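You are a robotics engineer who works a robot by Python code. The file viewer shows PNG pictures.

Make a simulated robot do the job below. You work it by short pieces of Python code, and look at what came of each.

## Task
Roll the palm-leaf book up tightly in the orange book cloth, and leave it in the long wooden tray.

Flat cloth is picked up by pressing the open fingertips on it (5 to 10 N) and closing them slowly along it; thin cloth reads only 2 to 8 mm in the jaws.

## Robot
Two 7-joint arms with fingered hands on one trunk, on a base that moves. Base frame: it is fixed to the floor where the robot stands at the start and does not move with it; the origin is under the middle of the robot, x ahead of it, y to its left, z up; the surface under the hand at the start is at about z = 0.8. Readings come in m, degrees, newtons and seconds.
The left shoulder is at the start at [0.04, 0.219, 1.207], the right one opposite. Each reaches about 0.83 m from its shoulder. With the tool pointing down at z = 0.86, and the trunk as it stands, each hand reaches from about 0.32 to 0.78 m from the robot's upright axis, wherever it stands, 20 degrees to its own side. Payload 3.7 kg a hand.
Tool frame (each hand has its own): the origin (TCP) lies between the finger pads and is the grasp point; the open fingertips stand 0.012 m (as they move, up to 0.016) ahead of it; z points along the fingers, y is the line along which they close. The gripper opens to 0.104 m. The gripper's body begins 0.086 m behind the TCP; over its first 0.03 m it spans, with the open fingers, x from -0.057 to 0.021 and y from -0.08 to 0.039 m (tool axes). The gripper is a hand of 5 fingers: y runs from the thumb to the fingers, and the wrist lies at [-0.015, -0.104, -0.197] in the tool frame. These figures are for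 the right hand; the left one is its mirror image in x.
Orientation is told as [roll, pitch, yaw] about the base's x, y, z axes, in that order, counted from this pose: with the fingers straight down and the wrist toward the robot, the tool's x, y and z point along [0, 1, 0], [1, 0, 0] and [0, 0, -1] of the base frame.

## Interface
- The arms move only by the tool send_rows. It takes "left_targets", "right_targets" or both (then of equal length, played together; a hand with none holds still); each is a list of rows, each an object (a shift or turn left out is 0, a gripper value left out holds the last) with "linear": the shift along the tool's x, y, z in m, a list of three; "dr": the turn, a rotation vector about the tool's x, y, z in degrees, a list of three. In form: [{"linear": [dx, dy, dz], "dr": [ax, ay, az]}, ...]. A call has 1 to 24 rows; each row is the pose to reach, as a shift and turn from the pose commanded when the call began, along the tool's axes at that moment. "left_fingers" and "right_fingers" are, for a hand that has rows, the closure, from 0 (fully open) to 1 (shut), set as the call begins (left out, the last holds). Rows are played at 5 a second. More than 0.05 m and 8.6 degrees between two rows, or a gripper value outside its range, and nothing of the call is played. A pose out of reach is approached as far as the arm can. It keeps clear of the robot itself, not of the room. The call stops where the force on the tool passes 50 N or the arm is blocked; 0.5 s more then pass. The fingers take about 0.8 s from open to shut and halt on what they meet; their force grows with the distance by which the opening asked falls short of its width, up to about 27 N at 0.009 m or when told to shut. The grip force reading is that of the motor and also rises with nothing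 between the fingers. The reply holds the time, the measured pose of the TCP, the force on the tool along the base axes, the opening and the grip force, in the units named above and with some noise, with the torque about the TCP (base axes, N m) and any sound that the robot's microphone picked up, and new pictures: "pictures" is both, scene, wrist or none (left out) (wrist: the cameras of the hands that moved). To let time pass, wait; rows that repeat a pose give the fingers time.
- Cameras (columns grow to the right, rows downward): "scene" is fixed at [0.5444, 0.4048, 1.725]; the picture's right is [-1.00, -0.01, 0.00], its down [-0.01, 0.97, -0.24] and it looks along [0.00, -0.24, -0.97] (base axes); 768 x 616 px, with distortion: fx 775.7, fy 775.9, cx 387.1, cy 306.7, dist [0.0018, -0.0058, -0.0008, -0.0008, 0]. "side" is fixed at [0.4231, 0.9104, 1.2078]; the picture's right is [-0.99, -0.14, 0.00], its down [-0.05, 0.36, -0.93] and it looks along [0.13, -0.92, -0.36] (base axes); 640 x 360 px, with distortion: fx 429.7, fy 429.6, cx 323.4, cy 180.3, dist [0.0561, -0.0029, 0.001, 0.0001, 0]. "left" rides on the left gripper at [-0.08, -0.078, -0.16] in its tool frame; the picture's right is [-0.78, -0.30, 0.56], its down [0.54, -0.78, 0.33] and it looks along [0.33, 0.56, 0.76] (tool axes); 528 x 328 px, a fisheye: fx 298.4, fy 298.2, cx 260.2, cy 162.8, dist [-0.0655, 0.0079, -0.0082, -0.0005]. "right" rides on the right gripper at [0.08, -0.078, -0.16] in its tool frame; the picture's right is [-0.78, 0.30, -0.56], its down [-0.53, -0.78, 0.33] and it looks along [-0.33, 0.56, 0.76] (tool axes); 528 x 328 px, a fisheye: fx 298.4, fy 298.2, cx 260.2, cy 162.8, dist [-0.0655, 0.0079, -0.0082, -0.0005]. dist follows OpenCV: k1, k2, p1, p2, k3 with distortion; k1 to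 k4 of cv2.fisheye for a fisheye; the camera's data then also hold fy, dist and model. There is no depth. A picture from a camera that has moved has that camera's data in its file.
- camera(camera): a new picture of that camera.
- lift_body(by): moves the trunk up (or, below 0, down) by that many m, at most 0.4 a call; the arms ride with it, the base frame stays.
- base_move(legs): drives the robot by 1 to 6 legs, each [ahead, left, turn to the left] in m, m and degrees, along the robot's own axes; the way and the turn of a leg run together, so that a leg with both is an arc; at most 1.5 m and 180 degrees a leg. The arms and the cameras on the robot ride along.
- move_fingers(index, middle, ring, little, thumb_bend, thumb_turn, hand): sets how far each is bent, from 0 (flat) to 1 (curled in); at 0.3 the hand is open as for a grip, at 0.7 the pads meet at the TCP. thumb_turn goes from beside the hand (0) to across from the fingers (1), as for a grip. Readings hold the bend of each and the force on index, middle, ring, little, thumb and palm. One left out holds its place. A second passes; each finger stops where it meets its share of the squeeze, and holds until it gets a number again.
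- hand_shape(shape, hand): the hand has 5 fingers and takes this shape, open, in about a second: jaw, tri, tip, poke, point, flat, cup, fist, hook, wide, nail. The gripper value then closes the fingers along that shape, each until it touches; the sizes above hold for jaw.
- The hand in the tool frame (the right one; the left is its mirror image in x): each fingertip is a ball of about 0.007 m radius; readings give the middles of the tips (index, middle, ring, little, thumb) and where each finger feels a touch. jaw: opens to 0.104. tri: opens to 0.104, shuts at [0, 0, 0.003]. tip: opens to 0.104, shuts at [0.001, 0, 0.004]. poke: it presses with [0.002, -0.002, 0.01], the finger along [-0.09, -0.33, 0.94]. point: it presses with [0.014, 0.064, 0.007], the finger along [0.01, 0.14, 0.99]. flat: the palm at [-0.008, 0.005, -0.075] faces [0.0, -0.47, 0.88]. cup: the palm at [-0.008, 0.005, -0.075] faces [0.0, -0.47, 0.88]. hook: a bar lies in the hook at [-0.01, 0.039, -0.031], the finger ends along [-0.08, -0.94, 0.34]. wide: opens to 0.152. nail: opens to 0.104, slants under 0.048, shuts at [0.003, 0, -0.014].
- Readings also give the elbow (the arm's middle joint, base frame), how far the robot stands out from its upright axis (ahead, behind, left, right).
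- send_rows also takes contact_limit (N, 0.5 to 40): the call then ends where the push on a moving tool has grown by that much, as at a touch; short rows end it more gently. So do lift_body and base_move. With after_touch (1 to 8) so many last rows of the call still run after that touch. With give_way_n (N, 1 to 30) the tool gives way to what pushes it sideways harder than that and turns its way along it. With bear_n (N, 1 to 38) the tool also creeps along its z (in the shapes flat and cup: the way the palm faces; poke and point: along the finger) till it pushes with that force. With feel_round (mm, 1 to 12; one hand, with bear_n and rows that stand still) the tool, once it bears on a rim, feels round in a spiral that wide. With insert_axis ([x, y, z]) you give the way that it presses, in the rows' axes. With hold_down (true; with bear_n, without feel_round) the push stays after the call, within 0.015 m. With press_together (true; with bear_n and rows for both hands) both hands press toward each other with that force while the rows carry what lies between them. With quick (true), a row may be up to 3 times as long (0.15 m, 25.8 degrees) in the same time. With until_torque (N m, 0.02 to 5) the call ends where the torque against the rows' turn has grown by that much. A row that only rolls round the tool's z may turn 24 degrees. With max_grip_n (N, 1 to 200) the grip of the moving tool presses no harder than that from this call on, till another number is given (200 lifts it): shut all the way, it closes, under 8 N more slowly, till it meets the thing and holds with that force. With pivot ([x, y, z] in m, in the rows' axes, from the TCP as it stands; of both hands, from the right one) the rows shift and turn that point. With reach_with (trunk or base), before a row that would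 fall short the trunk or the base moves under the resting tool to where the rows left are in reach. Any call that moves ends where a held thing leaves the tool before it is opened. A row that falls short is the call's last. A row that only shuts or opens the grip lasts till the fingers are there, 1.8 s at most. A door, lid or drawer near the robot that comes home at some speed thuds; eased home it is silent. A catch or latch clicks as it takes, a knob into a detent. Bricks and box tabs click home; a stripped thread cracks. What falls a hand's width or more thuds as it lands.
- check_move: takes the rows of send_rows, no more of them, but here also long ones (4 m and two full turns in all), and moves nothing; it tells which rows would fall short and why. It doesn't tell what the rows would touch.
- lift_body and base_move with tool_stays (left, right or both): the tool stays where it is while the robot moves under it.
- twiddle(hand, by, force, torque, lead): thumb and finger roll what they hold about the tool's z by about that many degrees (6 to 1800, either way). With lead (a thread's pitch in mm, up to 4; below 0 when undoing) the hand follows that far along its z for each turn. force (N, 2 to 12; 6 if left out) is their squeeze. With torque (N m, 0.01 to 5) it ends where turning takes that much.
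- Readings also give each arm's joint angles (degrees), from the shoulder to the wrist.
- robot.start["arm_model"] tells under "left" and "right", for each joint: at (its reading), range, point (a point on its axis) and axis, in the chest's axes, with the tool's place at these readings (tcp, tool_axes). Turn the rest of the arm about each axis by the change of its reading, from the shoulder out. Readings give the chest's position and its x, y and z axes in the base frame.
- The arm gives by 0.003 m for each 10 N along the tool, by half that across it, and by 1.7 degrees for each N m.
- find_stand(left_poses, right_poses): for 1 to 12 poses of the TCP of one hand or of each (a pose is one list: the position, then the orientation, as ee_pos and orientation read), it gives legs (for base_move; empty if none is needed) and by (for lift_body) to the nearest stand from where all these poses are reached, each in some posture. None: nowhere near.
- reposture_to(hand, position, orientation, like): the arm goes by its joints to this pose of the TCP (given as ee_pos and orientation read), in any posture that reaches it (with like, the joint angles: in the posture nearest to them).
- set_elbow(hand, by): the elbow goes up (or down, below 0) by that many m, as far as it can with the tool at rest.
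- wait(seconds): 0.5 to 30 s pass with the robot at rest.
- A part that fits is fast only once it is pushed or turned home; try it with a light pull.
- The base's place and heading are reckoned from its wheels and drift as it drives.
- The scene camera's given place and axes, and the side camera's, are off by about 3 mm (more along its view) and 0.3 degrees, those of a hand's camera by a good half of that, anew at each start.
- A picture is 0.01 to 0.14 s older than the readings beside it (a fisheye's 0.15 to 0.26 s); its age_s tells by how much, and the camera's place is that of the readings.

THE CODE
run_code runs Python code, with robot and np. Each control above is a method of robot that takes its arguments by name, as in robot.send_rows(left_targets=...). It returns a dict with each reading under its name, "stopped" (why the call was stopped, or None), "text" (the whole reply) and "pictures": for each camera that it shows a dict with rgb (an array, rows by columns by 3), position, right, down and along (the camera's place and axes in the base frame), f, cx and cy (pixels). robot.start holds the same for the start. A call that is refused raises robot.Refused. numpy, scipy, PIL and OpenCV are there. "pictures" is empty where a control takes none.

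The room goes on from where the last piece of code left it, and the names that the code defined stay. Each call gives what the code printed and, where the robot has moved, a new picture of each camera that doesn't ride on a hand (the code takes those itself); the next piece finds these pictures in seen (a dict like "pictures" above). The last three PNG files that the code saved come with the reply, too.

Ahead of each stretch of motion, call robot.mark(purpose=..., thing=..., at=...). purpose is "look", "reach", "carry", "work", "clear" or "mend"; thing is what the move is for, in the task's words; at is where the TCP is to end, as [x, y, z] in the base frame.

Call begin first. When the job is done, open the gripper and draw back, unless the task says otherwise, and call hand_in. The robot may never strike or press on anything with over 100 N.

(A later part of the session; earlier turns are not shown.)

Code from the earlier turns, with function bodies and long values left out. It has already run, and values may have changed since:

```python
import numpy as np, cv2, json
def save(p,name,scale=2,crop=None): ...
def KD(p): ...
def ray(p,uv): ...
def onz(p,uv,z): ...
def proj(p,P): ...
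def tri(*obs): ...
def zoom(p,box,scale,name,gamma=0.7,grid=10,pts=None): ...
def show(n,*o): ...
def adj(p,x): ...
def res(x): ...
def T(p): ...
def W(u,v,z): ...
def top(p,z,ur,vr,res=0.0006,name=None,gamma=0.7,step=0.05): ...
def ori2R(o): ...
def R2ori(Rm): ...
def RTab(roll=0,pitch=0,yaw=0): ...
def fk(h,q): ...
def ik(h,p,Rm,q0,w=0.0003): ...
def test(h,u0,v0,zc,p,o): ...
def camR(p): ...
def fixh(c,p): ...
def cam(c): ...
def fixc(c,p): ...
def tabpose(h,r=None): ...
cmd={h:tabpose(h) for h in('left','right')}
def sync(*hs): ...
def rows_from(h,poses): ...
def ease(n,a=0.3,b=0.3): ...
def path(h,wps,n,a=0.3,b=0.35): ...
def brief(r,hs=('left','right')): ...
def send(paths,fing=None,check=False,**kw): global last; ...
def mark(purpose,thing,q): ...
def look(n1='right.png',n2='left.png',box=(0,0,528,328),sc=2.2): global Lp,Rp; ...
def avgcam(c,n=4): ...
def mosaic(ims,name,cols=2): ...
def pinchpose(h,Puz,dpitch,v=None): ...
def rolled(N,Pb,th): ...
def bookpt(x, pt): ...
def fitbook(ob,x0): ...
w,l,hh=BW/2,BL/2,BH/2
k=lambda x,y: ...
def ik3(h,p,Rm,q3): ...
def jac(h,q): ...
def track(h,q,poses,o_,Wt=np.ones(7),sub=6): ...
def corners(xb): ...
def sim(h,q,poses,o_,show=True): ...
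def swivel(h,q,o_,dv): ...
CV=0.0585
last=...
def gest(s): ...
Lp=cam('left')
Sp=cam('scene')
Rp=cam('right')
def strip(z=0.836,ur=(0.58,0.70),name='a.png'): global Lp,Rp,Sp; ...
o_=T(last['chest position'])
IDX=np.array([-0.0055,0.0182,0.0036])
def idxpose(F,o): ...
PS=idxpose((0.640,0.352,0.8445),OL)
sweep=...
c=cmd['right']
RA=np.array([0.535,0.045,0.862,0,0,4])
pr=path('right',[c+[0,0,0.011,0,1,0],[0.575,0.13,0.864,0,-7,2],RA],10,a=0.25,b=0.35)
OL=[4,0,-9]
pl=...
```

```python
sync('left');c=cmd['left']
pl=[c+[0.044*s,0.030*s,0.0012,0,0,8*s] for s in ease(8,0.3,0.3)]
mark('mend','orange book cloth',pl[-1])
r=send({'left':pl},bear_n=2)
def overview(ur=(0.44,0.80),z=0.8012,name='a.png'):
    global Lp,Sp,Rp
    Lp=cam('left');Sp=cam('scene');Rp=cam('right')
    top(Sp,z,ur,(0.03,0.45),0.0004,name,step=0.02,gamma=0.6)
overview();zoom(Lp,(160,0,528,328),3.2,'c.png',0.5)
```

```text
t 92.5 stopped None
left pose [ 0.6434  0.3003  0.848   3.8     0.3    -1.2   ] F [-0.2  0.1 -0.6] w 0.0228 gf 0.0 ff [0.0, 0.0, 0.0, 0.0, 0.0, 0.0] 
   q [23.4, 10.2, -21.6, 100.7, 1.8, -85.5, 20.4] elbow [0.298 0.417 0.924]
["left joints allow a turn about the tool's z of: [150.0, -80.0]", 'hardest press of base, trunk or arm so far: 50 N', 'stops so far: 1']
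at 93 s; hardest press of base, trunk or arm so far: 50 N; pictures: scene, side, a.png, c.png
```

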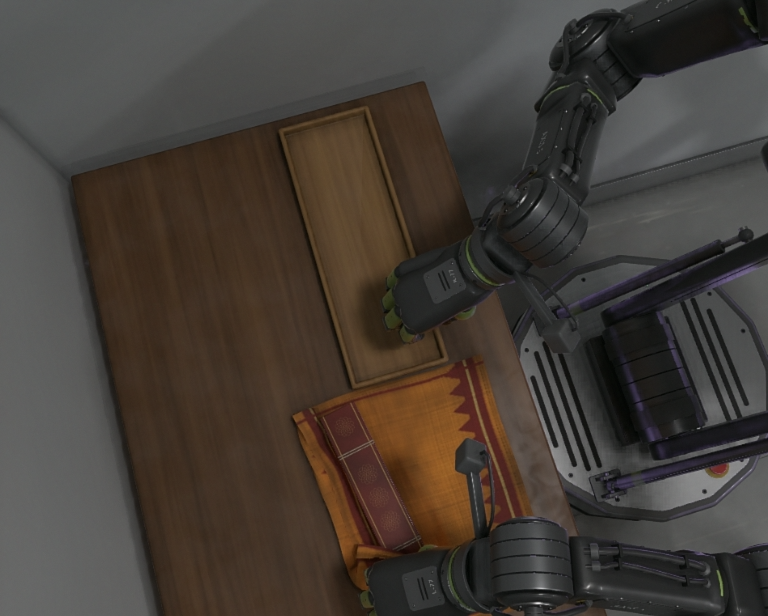

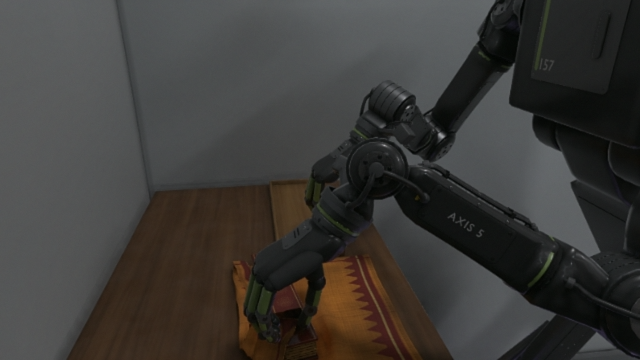

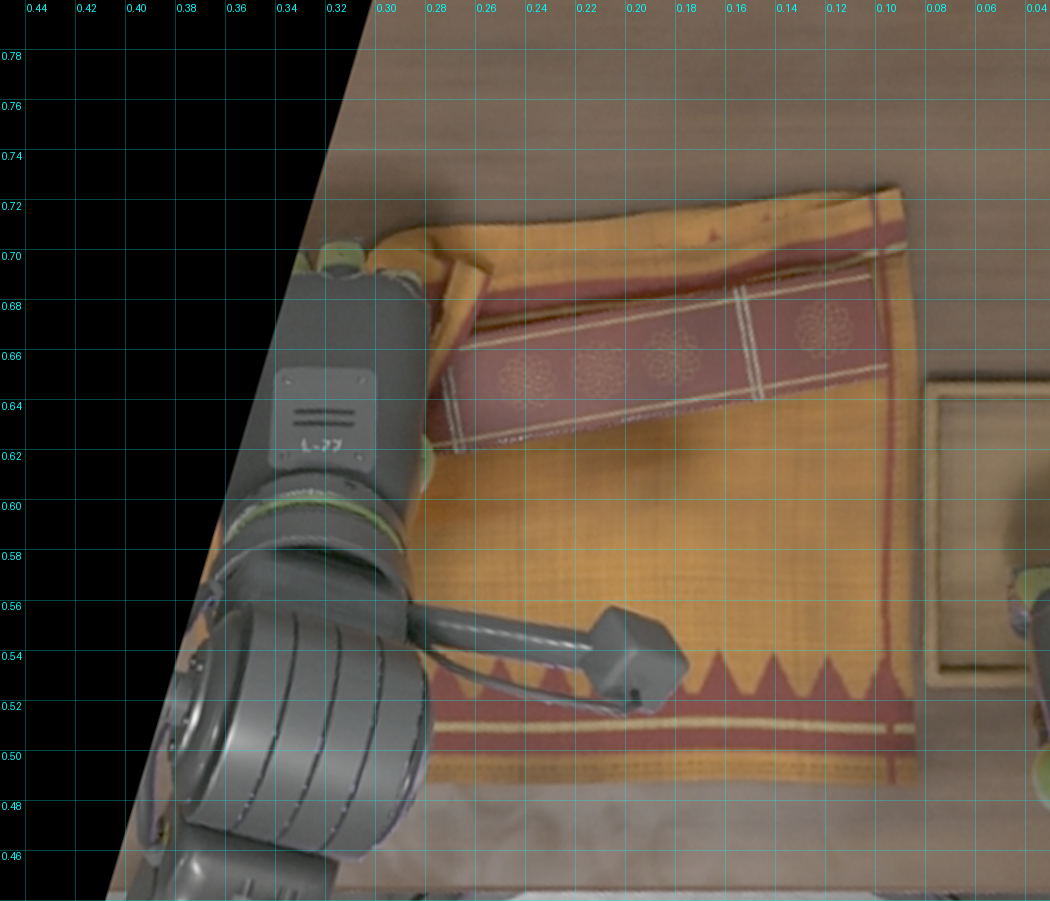

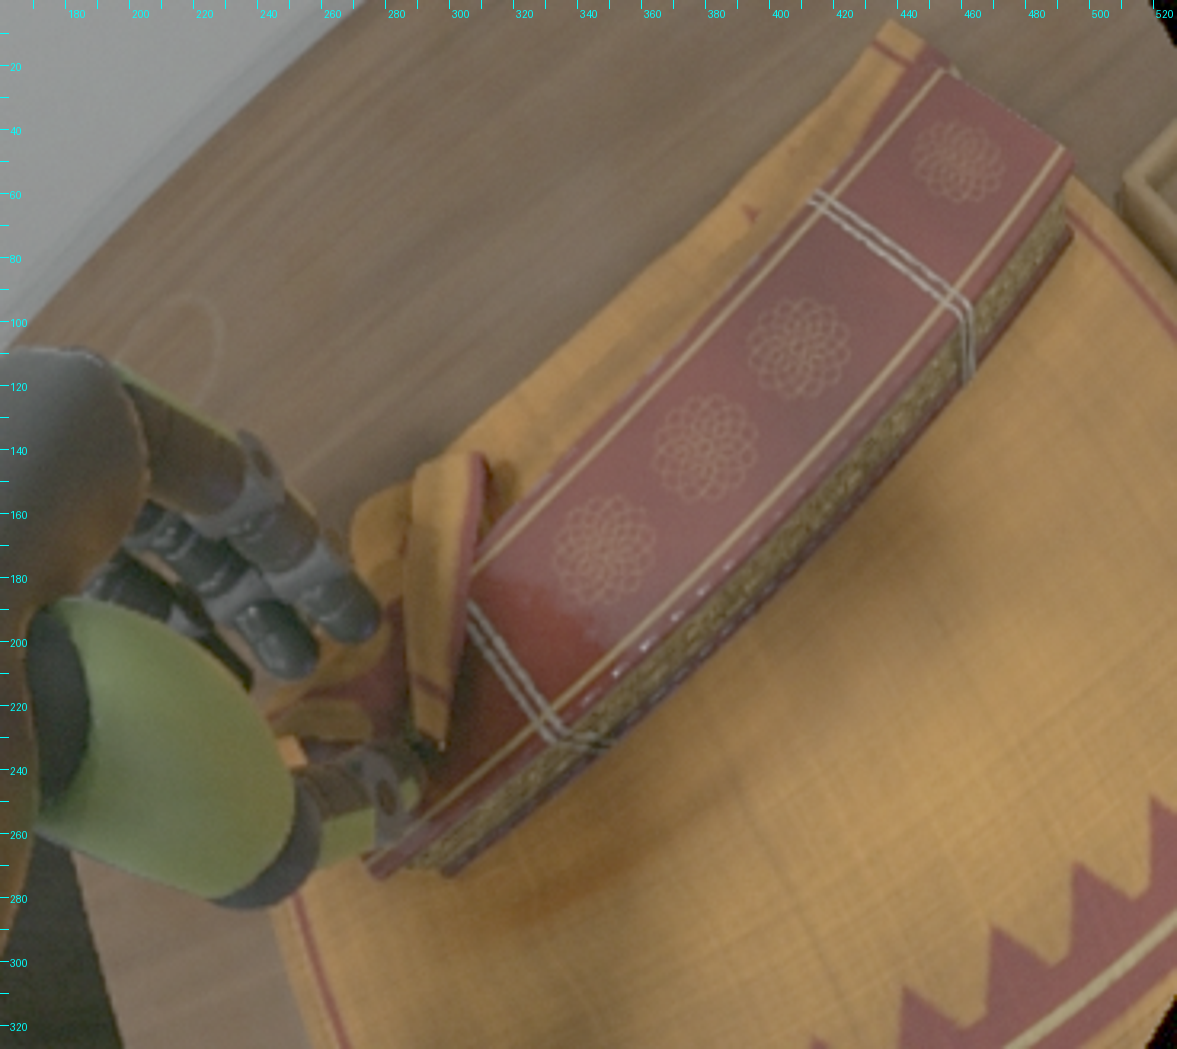

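```python
k2=lambda x,y,b,s:np.array([b[0]+x/s-0.5,b[1]+y/s-0.5])
B=(160,0);s_=3.2
ob=[(Lp,(w,-l,hh),k2(933,62,B,s_)),(Lp,(-w,-l,hh),k2(1075,157,B,s_)),(Lp,(-w,-l,-hh),k2(1075,237,B,s_)),(Lp,(-w,l,hh),k2(374,881,B,s_)),(Lp,(-w,l,-hh),k2(447,880,B,s_)),(Lp,(-w,-CV,hh),k2(966,303,B,s_)),(Lp,(-w,CV,hh),k2(556,731,B,s_))]
xb=fitbook(ob,[0.65,0.21,0.8175,0,10,0]);corners(xb)
def fromtop(x,y,ur1,vr1,res,z,p): return proj(p,W(ur1-y*res,vr1-x*res,z))[0]
print('tip',T(tri((Lp,k2(750,207,B,s_)),(Sp,fromtop(714,229,0.80,0.45,0.0004,0.8012,Sp)))[0]))
print('corner',T(tri((Lp,k2(893,18,B,s_)),(Sp,fromtop(899,188,0.80,0.45,0.0004,0.8012,Sp)))[0]))
print('standing',T(tri((Lp,k2(478,452,B,s_)),(Sp,fromtop(491,267,0.80,0.45,0.0004,0.8012,Sp)))[0]))
Dp=avgcam('side',3);zoom(Dp,(215,230,345,360),7,'b.png',0.5);zoom(Rp,(0,0,300,250),3.5,'c.png',0.5)
```

```text
book [ 0.6499  0.2138  0.8173 -0.3856 10.0525  1.0268] rms 0.4537895919411079
near bottom R [0.6475 0.1025 0.7994]
near bottom L [0.6093 0.3181 0.8034]
far top R [0.6905 0.1096 0.8313]
far top L [0.6522 0.3252 0.8353]
tip [0.7084 0.1659 0.8056]
corner [0.7242 0.0922 0.8112]
standing [0.691  0.2559 0.8212]
at 93 s; hardest press of base, trunk or arm so far: 50 N; pictures: b.png, c.png
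```

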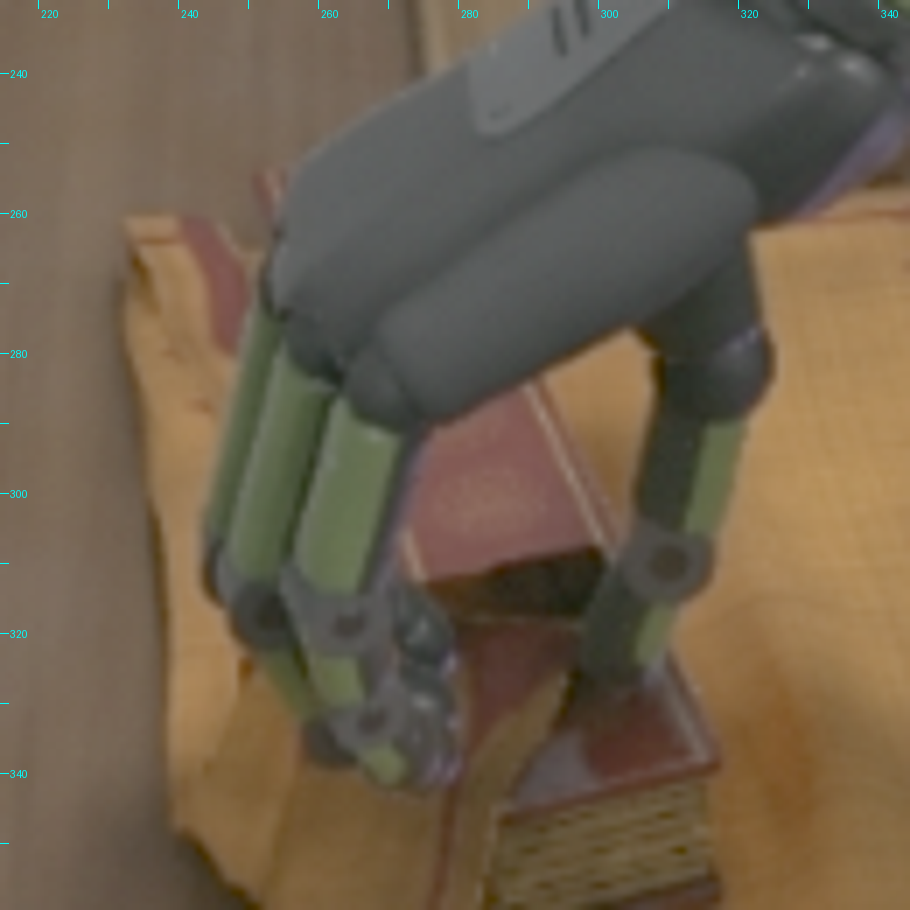

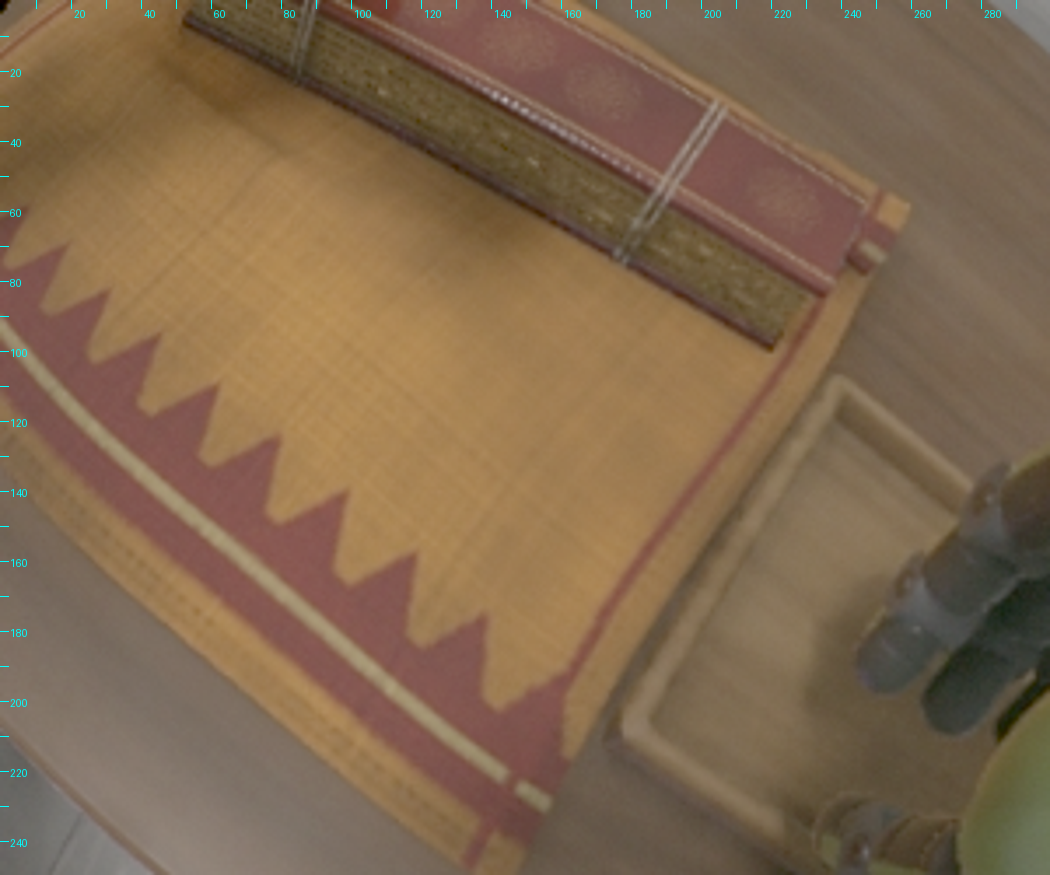

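```python
sync();o_=T(last['chest position'])
nb=np.array([np.cos(np.radians(10)),np.sin(np.radians(10)),0]);tb=np.array([-nb[1],nb[0],0])
G=np.r_[np.array([0.650,0.2138,0.8233])+0.003*nb-0.003*tb,0,-15,10]
c=cmd['left']
pl=path('left',[c+[-0.002,0,0.02,0,-1,0],[0.645,0.26,0.874,2,-9,6],G+[0,0.002,0.03,0,0,0],G],13,a=0.25,b=0.4)
RA=np.array([0.525,0.025,0.862,0,0,4])
pr=path('right',[RA],13,a=0.2,b=0.6)
print(G);send({'left':pl},check=True);send({'left':pl,'right':pr},check=True)
q=sim('left',last['left_joint angles'],[G,G+[0.13,0.015,0,0,0,0],(0.558,0.247,0.824,0,-15,0),(0.645,0.355,0.812,0,0,-6),(0.535,0.355,0.85,0,0,-6)],o_)
q=sim('right',last['right_joint angles'],[RA],o_)
```

```text
[  0.6535   0.2114   0.8233   0.     -15.      10.    ]
left max step 0.0159810959652443 4.128526978003141
every row is in reach
left fingertips at the last pose, as now bent (base frame): [[0.579, 0.401, 0.823], [0.572, 0.416, 0.824], [0.563, 0.431, 0.828], [0.555, 0.443, 0.84], [0.545, 0.39, 0.815]]
left max step 0.0159810959652443 4.128526978003141
right max step 0.0028447483045780536 0.02065223862134652
every row is in reach
left fingertips at the last pose, as now bent (base frame): [[0.579, 0.401, 0.823], [0.572, 0.416, 0.824], [0.563, 0.431, 0.828], [0.555, 0.443, 0.84], [0.545, 0.39, 0.815]]
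right fingertips at the last pose, as now bent (base frame): [[0.506, 0.193, 0.857], [0.512, 0.177, 0.857], [0.519, 0.161, 0.861], [0.526, 0.149, 0.873], [0.475, 0.174, 0.859]]
   left [  0.653   0.211   0.823   0.    -15.     10.   ] q [ 17.  -1. -31.  94. -27. -70.  43.] elbow [0.262 0.351 0.91 ]
   left [  0.783   0.226   0.823   0.    -15.     10.   ] q [ 39.  -5. -26.  60. -21. -55.  44.] elbow [0.363 0.334 0.972]
   left [  0.558   0.247   0.824   0.    -15.      0.   ] q [  1.  11. -31. 117. -18. -69.  35.] elbow [0.177 0.421 0.895]
   left [ 0.645  0.355  0.812  0.     0.    -6.   ] q [ 21.  22. -21.  96.  18. -72.  17.] elbow [0.276 0.482 0.938]
   left [ 0.535  0.355  0.85   0.     0.    -6.   ] q [  6.  29. -17. 124.  18. -83.  24.] elbow [0.2   0.516 0.931]
   right [0.525 0.025 0.862 0.    0.    4.   ] q [ 17.  27. -37. 125.   9. -92.  41.] elbow [ 0.252 -0.201  0.934]
at 93 s; hardest press of base, trunk or arm so far: 50 N; pictures: scene, side
```

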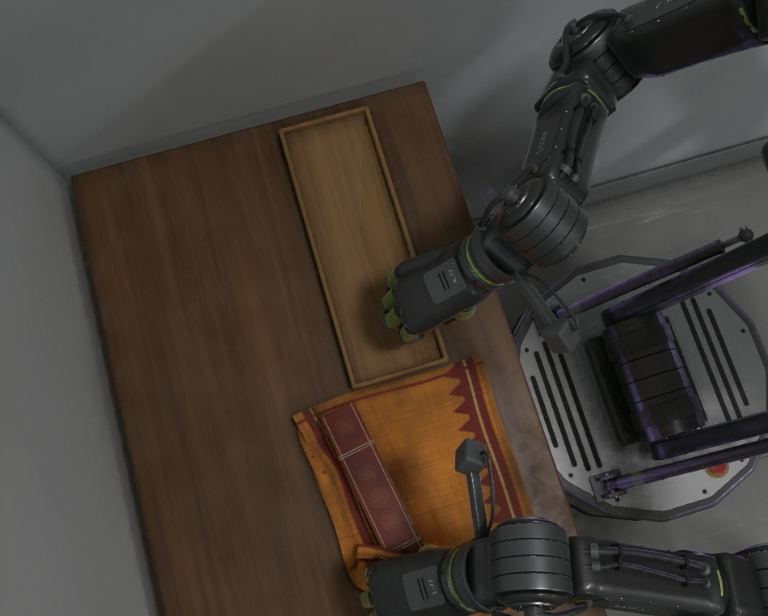

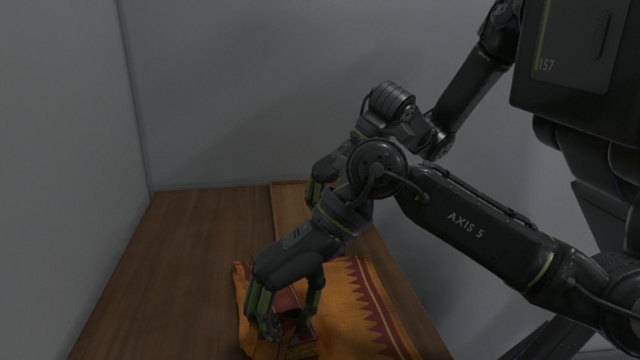

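```python
H=G+[0,0.002,0.040,0,0,0]
pl=path('left',[c+[-0.002,0,0.02,0,-1,0],[0.647,0.26,0.874,2,-9,6],H],9,a=0.25,b=0.25)
RA=np.array([0.53,0.033,0.862,0,0,4])
mark('mend','palm-leaf book',G)
r=send({'left':pl,'right':path('right',[RA],9,a=0.2,b=0.6)})
sync('left')
r=send({'left':path('left',[G+[0,0,0.02,0,0,0],G],7,a=0.5,b=0.45)},{'left':0.42})
print(r['left_fingertips'],r.get('left_touch'))
overview();zoom(Lp,(160,0,528,328),3.2,'c.png',0.5)
```

```text
t 94.7 stopped None
left pose [  0.6541   0.2134   0.8613   0.5    -15.1     10.1   ] F [ 0.2 -0.1  0.5] w 0.0228 gf 0.1 ff [0.0, 0.0, 0.0, 0.0, 0.1, 0.0] 
   q [28.7, 10.6, -45.7, 99.5, -15.3, -82.7, 55.7] elbow [0.321 0.415 0.937]
right pose [ 0.5285  0.0317  0.8614 -0.1     0.1     4.1   ] F [-0.1  0.7  0.4] w 0.0203 gf 0.1 ff [0.0, 0.1, 0.1, 0.1, 0.0, 0.0] 
   q [18.1, 25.0, -38.3, 124.4, 8.4, -92.4, 41.1] elbow [ 0.254 -0.191  0.933]
["left joints allow a turn about the tool's z of: [230.0, -60.0]", "right joints allow a turn about the tool's z of: [50.0, -240.0]", 'hardest press of base, trunk or arm so far: 50 N', 'stops so far: 1']
t 96.5 stopped None
left pose [  0.653    0.212    0.8261  -0.1    -14.9     10.1   ] F [-0.8 -0.9  0.7] w 0.0594 gf 0.1 ff [0.0, 0.1, 0.0, 0.1, 0.1, 0.0] 
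   q [26.0, 10.4, -46.4, 95.2, -17.6, -77.0, 58.6] elbow [0.308 0.41  0.93 ]
["left joints allow a turn about the tool's z of: [230.0, -50.0]", 'hardest press of base, trunk or arm so far: 50 N', 'stops so far: 1']
[[-0.0054, 0.0375, 0.0038], [0.0105, 0.0374, 0.0037], [0.028, 0.0376, -0.0005], [0.0425, 0.0395, -0.0123], [0.0004, -0.0381, 0.0027]] None
at 97 s; hardest press of base, trunk or arm so far: 50 N; pictures: scene, side, a.png, c.png
```

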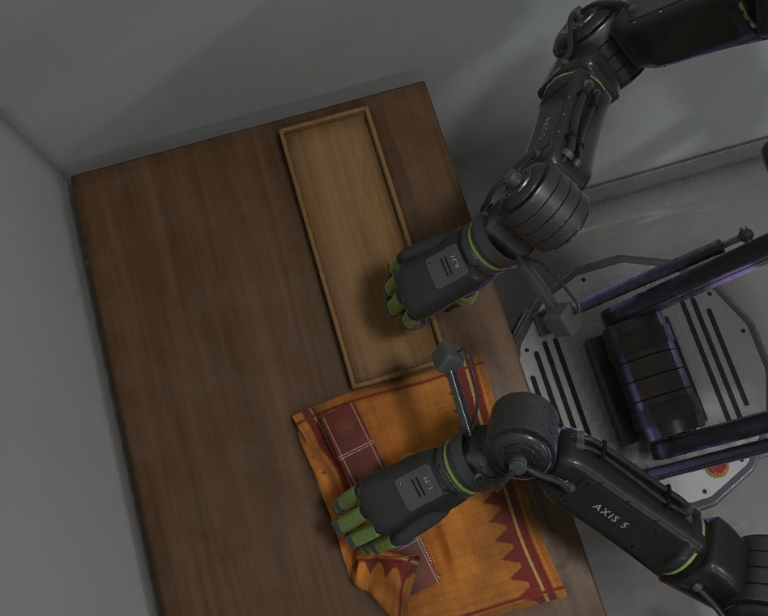

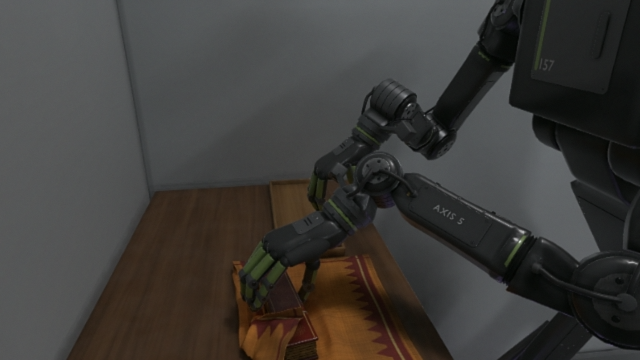

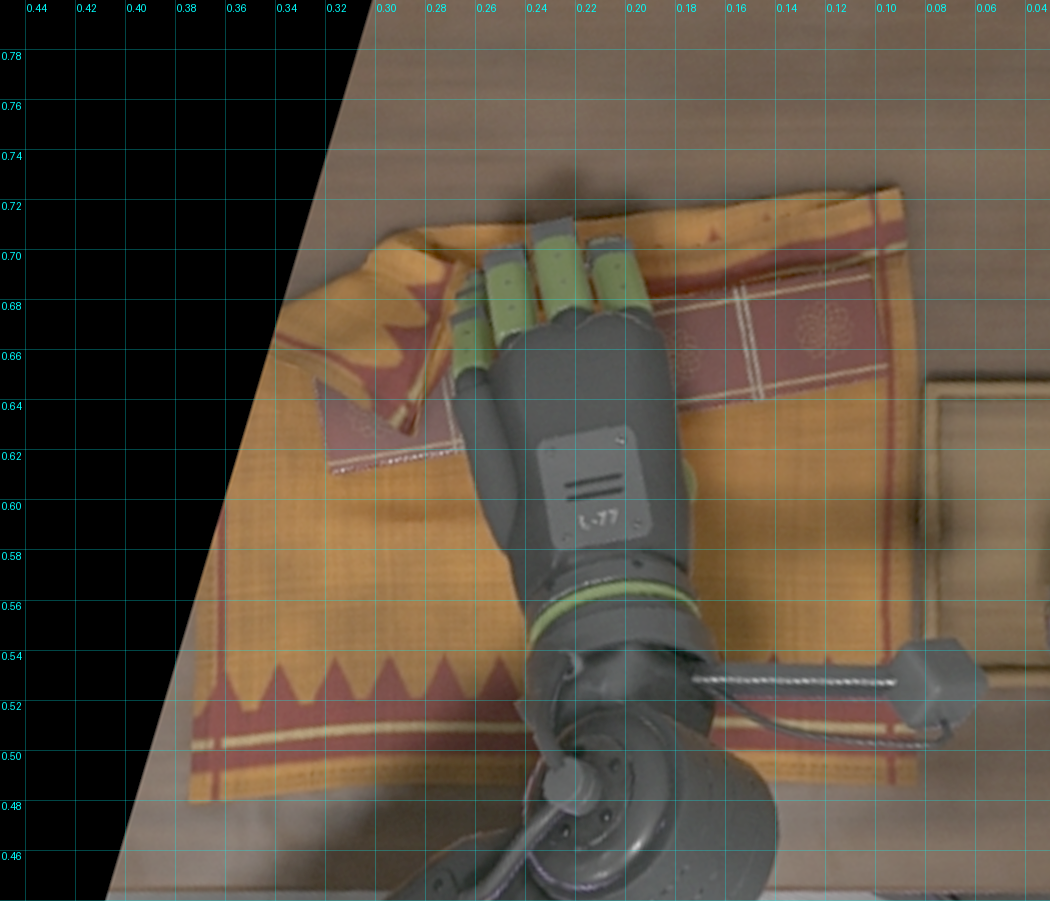

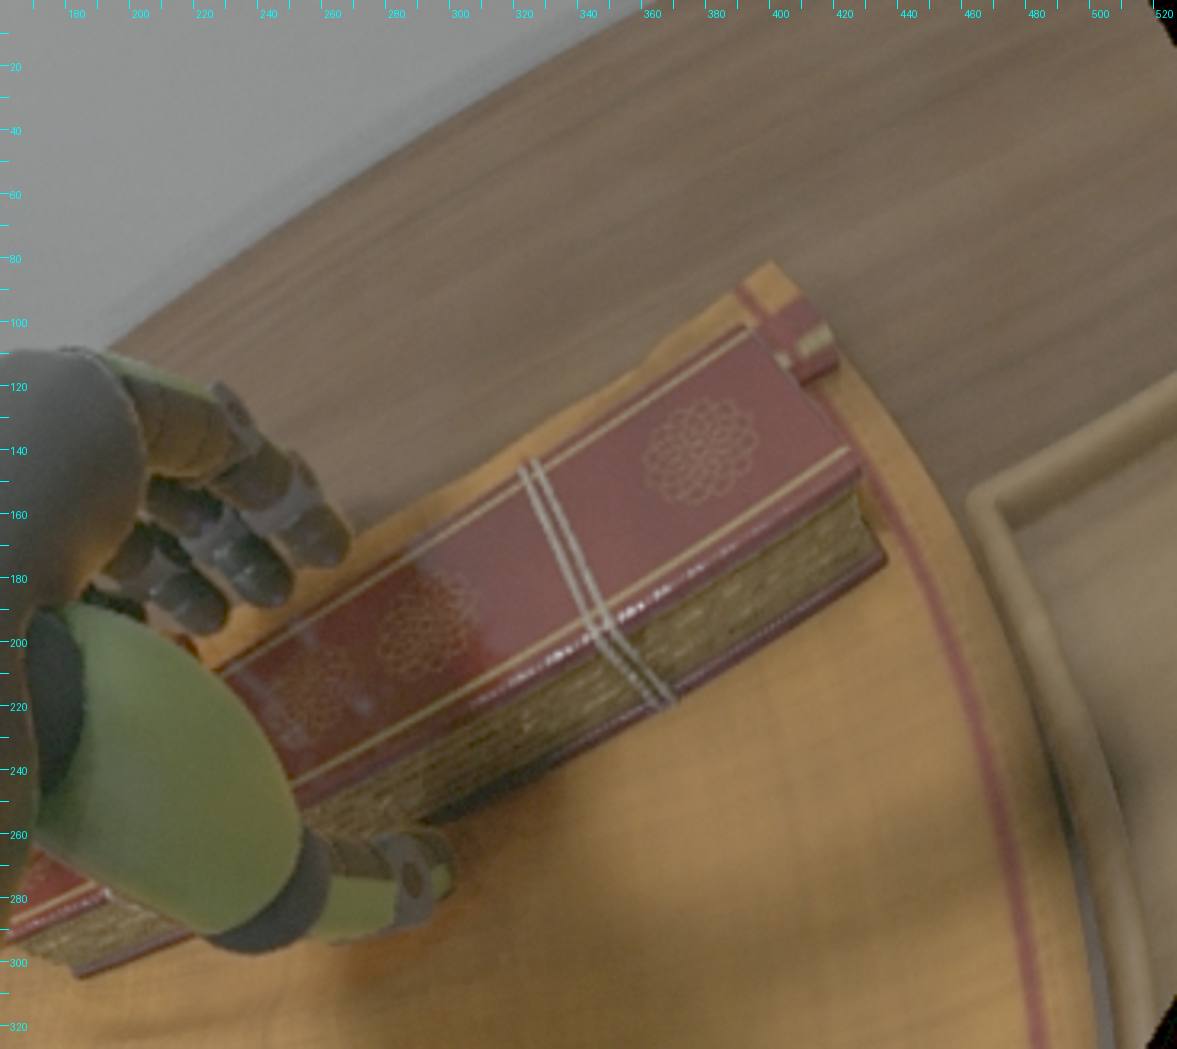

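```python
sync('left');c=cmd['left']
r=send({'left':[c+[0.0005,0,-0.002,0,0,0]]*2},bear_n=3)
sync('left');c=cmd['left']
r=send({'left':[c]},{'left':1.0},max_grip_n=7.5)
print(r['left_fingertips'],r.get('left_touch'),r['left_torque'])
```

```text
t 97.2 stopped None
left pose [  0.6558   0.2103   0.8219  -0.2    -14.9     10.1   ] F [-0.5  0.5  5.1] w 0.0594 gf 0.1 ff [0.1, 0.0, 0.0, 0.0, 1.7, 0.0] 
   q [26.0, 10.3, -46.4, 94.4, -17.6, -76.4, 58.8] elbow [0.305 0.412 0.928]
["left joints allow a turn about the tool's z of: [220.0, -50.0]", 'hardest press of base, trunk or arm so far: 50 N', 'stops so far: 1']
t 98.7 stopped None
left pose [  0.6544   0.211    0.8214  -0.1    -14.8     10.1   ] F [-0.3  0.8  2. ] w 0.0417 gf 7.3 ff [0.7, 1.2, 0.4, 1.4, 4.5, 0.1] 
   q [26.1, 10.3, -46.4, 94.3, -17.6, -76.4, 58.8] elbow [0.305 0.412 0.928]
["left joints allow a turn about the tool's z of: [220.0, -50.0]", 'hardest press of base, trunk or arm so far: 50 N', 'stops so far: 1']
[[-0.0058, 0.0239, 0.0031], [0.0113, 0.0228, 0.0042], [0.0276, 0.0238, 0.0008], [0.043, 0.0231, -0.0126], [0.0001, -0.0363, 0.0033]] [[-0.006, 0.0187, 0.002], [0.0108, 0.0169, 0.0011], [0.0273, 0.018, -0.0008], [0.0426, 0.0178, -0.0093], [-0.0013, -0.0323, 0.006]] [0.0, 0.08, -0.05]
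at 99 s; hardest press of base, trunk or arm so far: 50 N; pictures: scene, side
```

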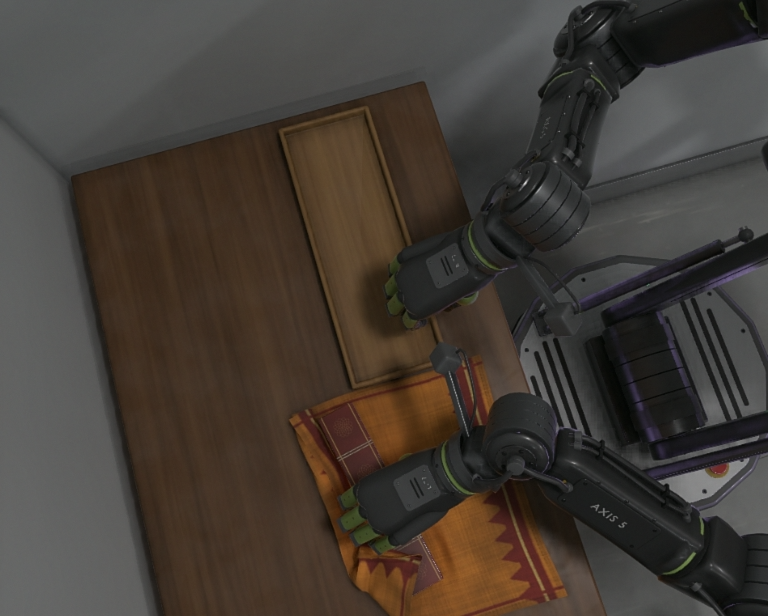

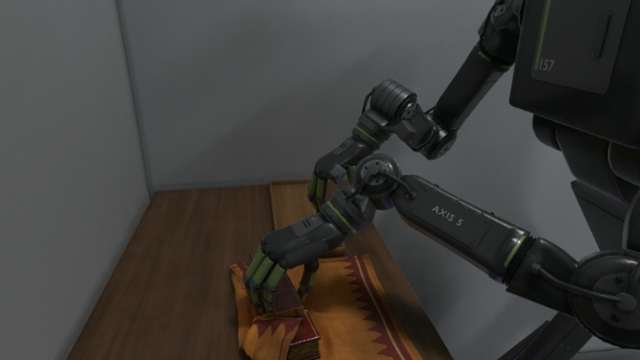

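```python
sync('left');c=cmd['left']
pl=[c+np.array([0.132*s,0.018*min(1,1.6*s),-0.0005,0,0,-1*s]) for s in ease(12,0.3,0.35)]
mark('mend','orange book cloth',pl[-1])
r=send({'left':pl},bear_n=4,max_grip_n=11)
overview((0.50,0.92));zoom(Lp,(160,0,528,328),3.2,'c.png',0.5)
```

```text
t 101.7 stopped None
left pose [  0.7871   0.2291   0.8219  -0.2    -14.8      9.    ] F [-1.   0.4  3.1] w 0.0373 gf 10.1 ff [5.4, 3.9, 1.7, 1.2, 13.2, 0.0] 
   q [43.3, 3.5, -41.2, 60.4, -9.9, -57.1, 53.3] elbow [0.382 0.373 0.987]
["left joints allow a turn about the tool's z of: [90.0, -50.0]", 'hardest press of base, trunk or arm so far: 50 N', 'stops so far: 1']
at 102 s; hardest press of base, trunk or arm so far: 50 N; pictures: scene, side, a.png, c.png
```

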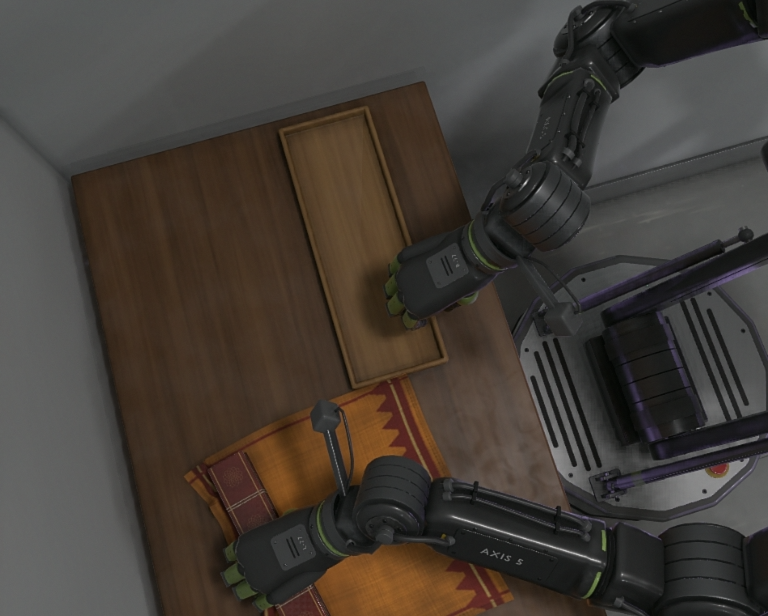

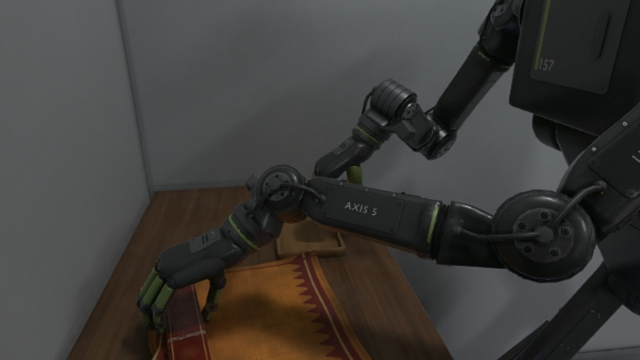

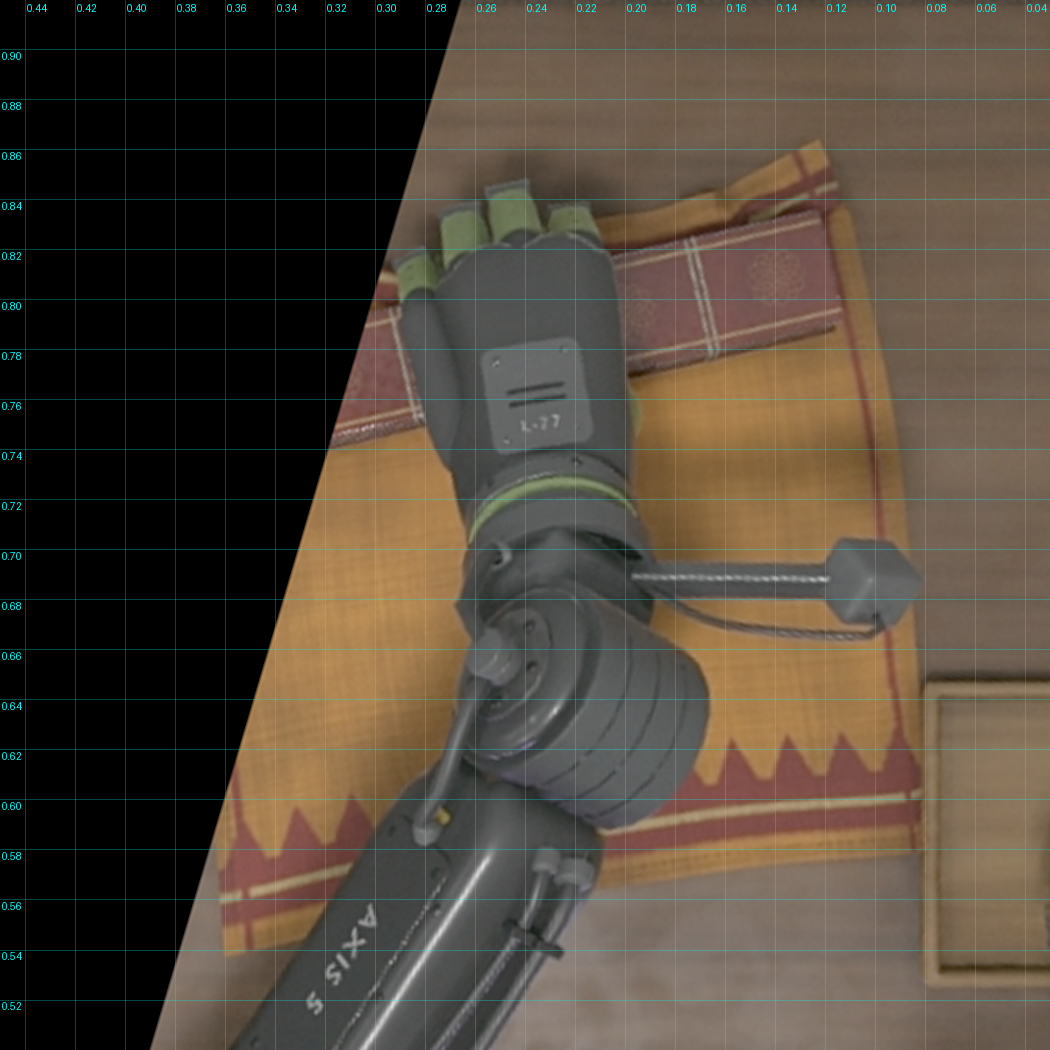

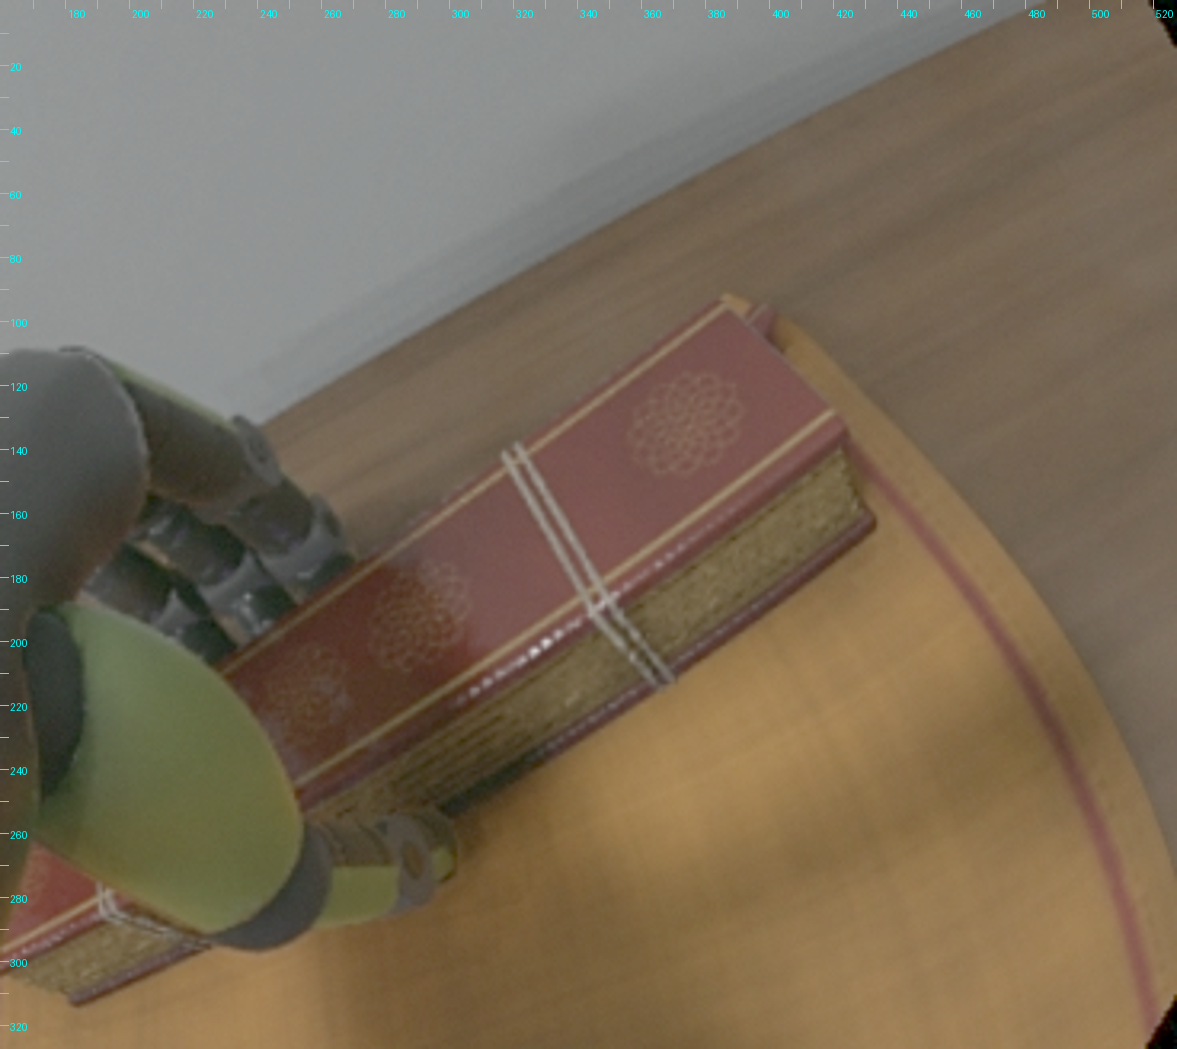

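```python
ob=[(Lp,(w,-l,hh),k2(720,294,B,s_)),(Lp,(-w,-l,hh),k2(848,427,B,s_)),(Lp,(-w,-l,-hh),k2(878,523,B,s_)),(Lp,(-w,l,-hh),k2(72,1006,B,s_)),(Lp,(-w,-CV,hh),k2(604,603,B,s_)),(Lp,(-w,-CV,-hh),k2(668,685,B,s_)),(Lp,(w,-CV,hh),k2(510,448,B,s_)),(Lp,(-w,CV,hh),k2(107,912,B,s_))]
xb=fitbook(ob,[0.785,0.23,0.8175,0,10,0]);corners(xb)
sync('left');c=cmd['left'];o_=T(last['chest position'])
print(xb[:3]-c[:3],xb[4]-c[5])
PB=np.array([0.503,0.238,0.8215,0,-15,5-(xb[4]-c[5])])
pl=path('left',[c+[-0.004,0,0.016,0,0,0],[0.72,0.232,0.856,0,-15,7],[0.53,0.237,0.852,0,-15,PB[5]+0.5],PB+[0,0,0.012,0,0,0]],14,a=0.3,b=0.35)
o=track('left',last['left_joint angles'],pl,o_);print(np.round(o[-1][0]),np.round([x[1] for x in o][1::3],3))
send({'left':pl},check=True)
```

```text
book [ 0.7825  0.2302  0.8181  1.4648 12.8603  0.4454] rms 0.5630382809258646
near bottom R [0.7862 0.1189 0.8006]
near bottom L [0.7374 0.3324 0.8023]
far top R [0.8276 0.1281 0.8339]
far top L [0.7789 0.3416 0.8356]
[-0.0046  0.0011 -0.0038] 3.860309344560136
[  7.  25. -50. 126. -21. -81.  56.] [[0.383 0.375 0.988]
 [0.337 0.416 0.953]
 [0.28  0.451 0.928]
 [0.222 0.479 0.918]
 [0.199 0.488 0.917]]
left max step 0.03082590469195483 0.9827200596413977
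every row is in reach
left fingertips at the last pose, as now bent (base frame): [[0.431, 0.379, 0.832], [0.425, 0.395, 0.832], [0.42, 0.41, 0.836], [0.409, 0.424, 0.848], [0.377, 0.366, 0.818]]
at 102 s; hardest press of base, trunk or arm so far: 50 N; pictures: scene, side
```

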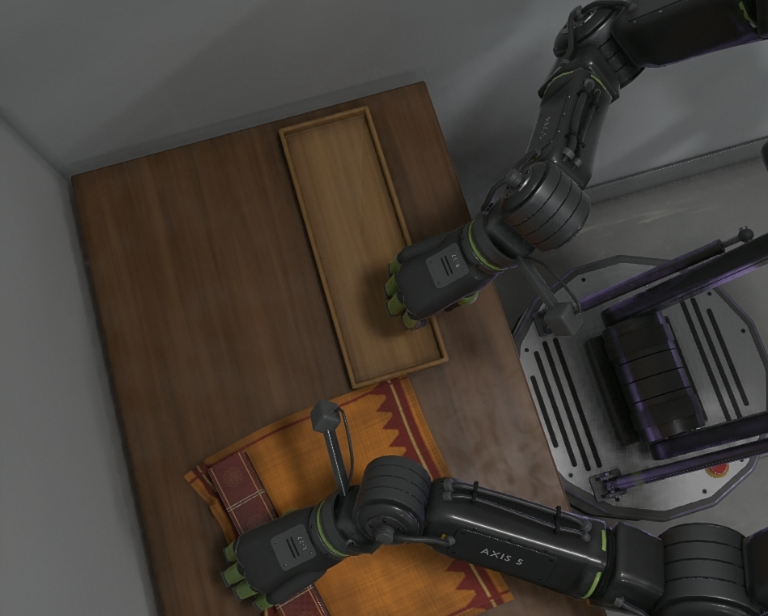

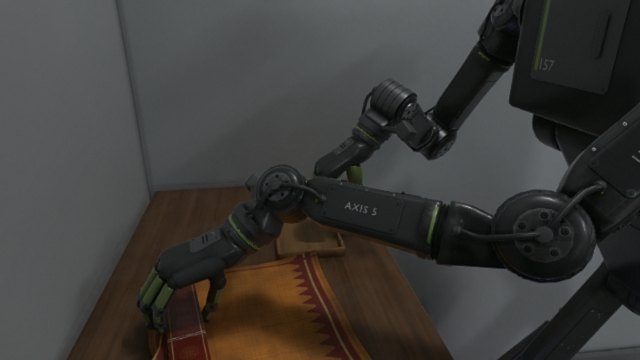

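```python
import inspect
print(cmd)
overview((0.42,0.94))
```

```text
{'left': array([  0.7871,   0.2291,   0.8219,  -0.2   , -14.8   ,   9.    ]), 'right': array([0.53 , 0.033, 0.862, 0.   , 0.   , 4.   ])}
at 102 s; hardest press of base, trunk or arm so far: 50 N; pictures: a.png
```

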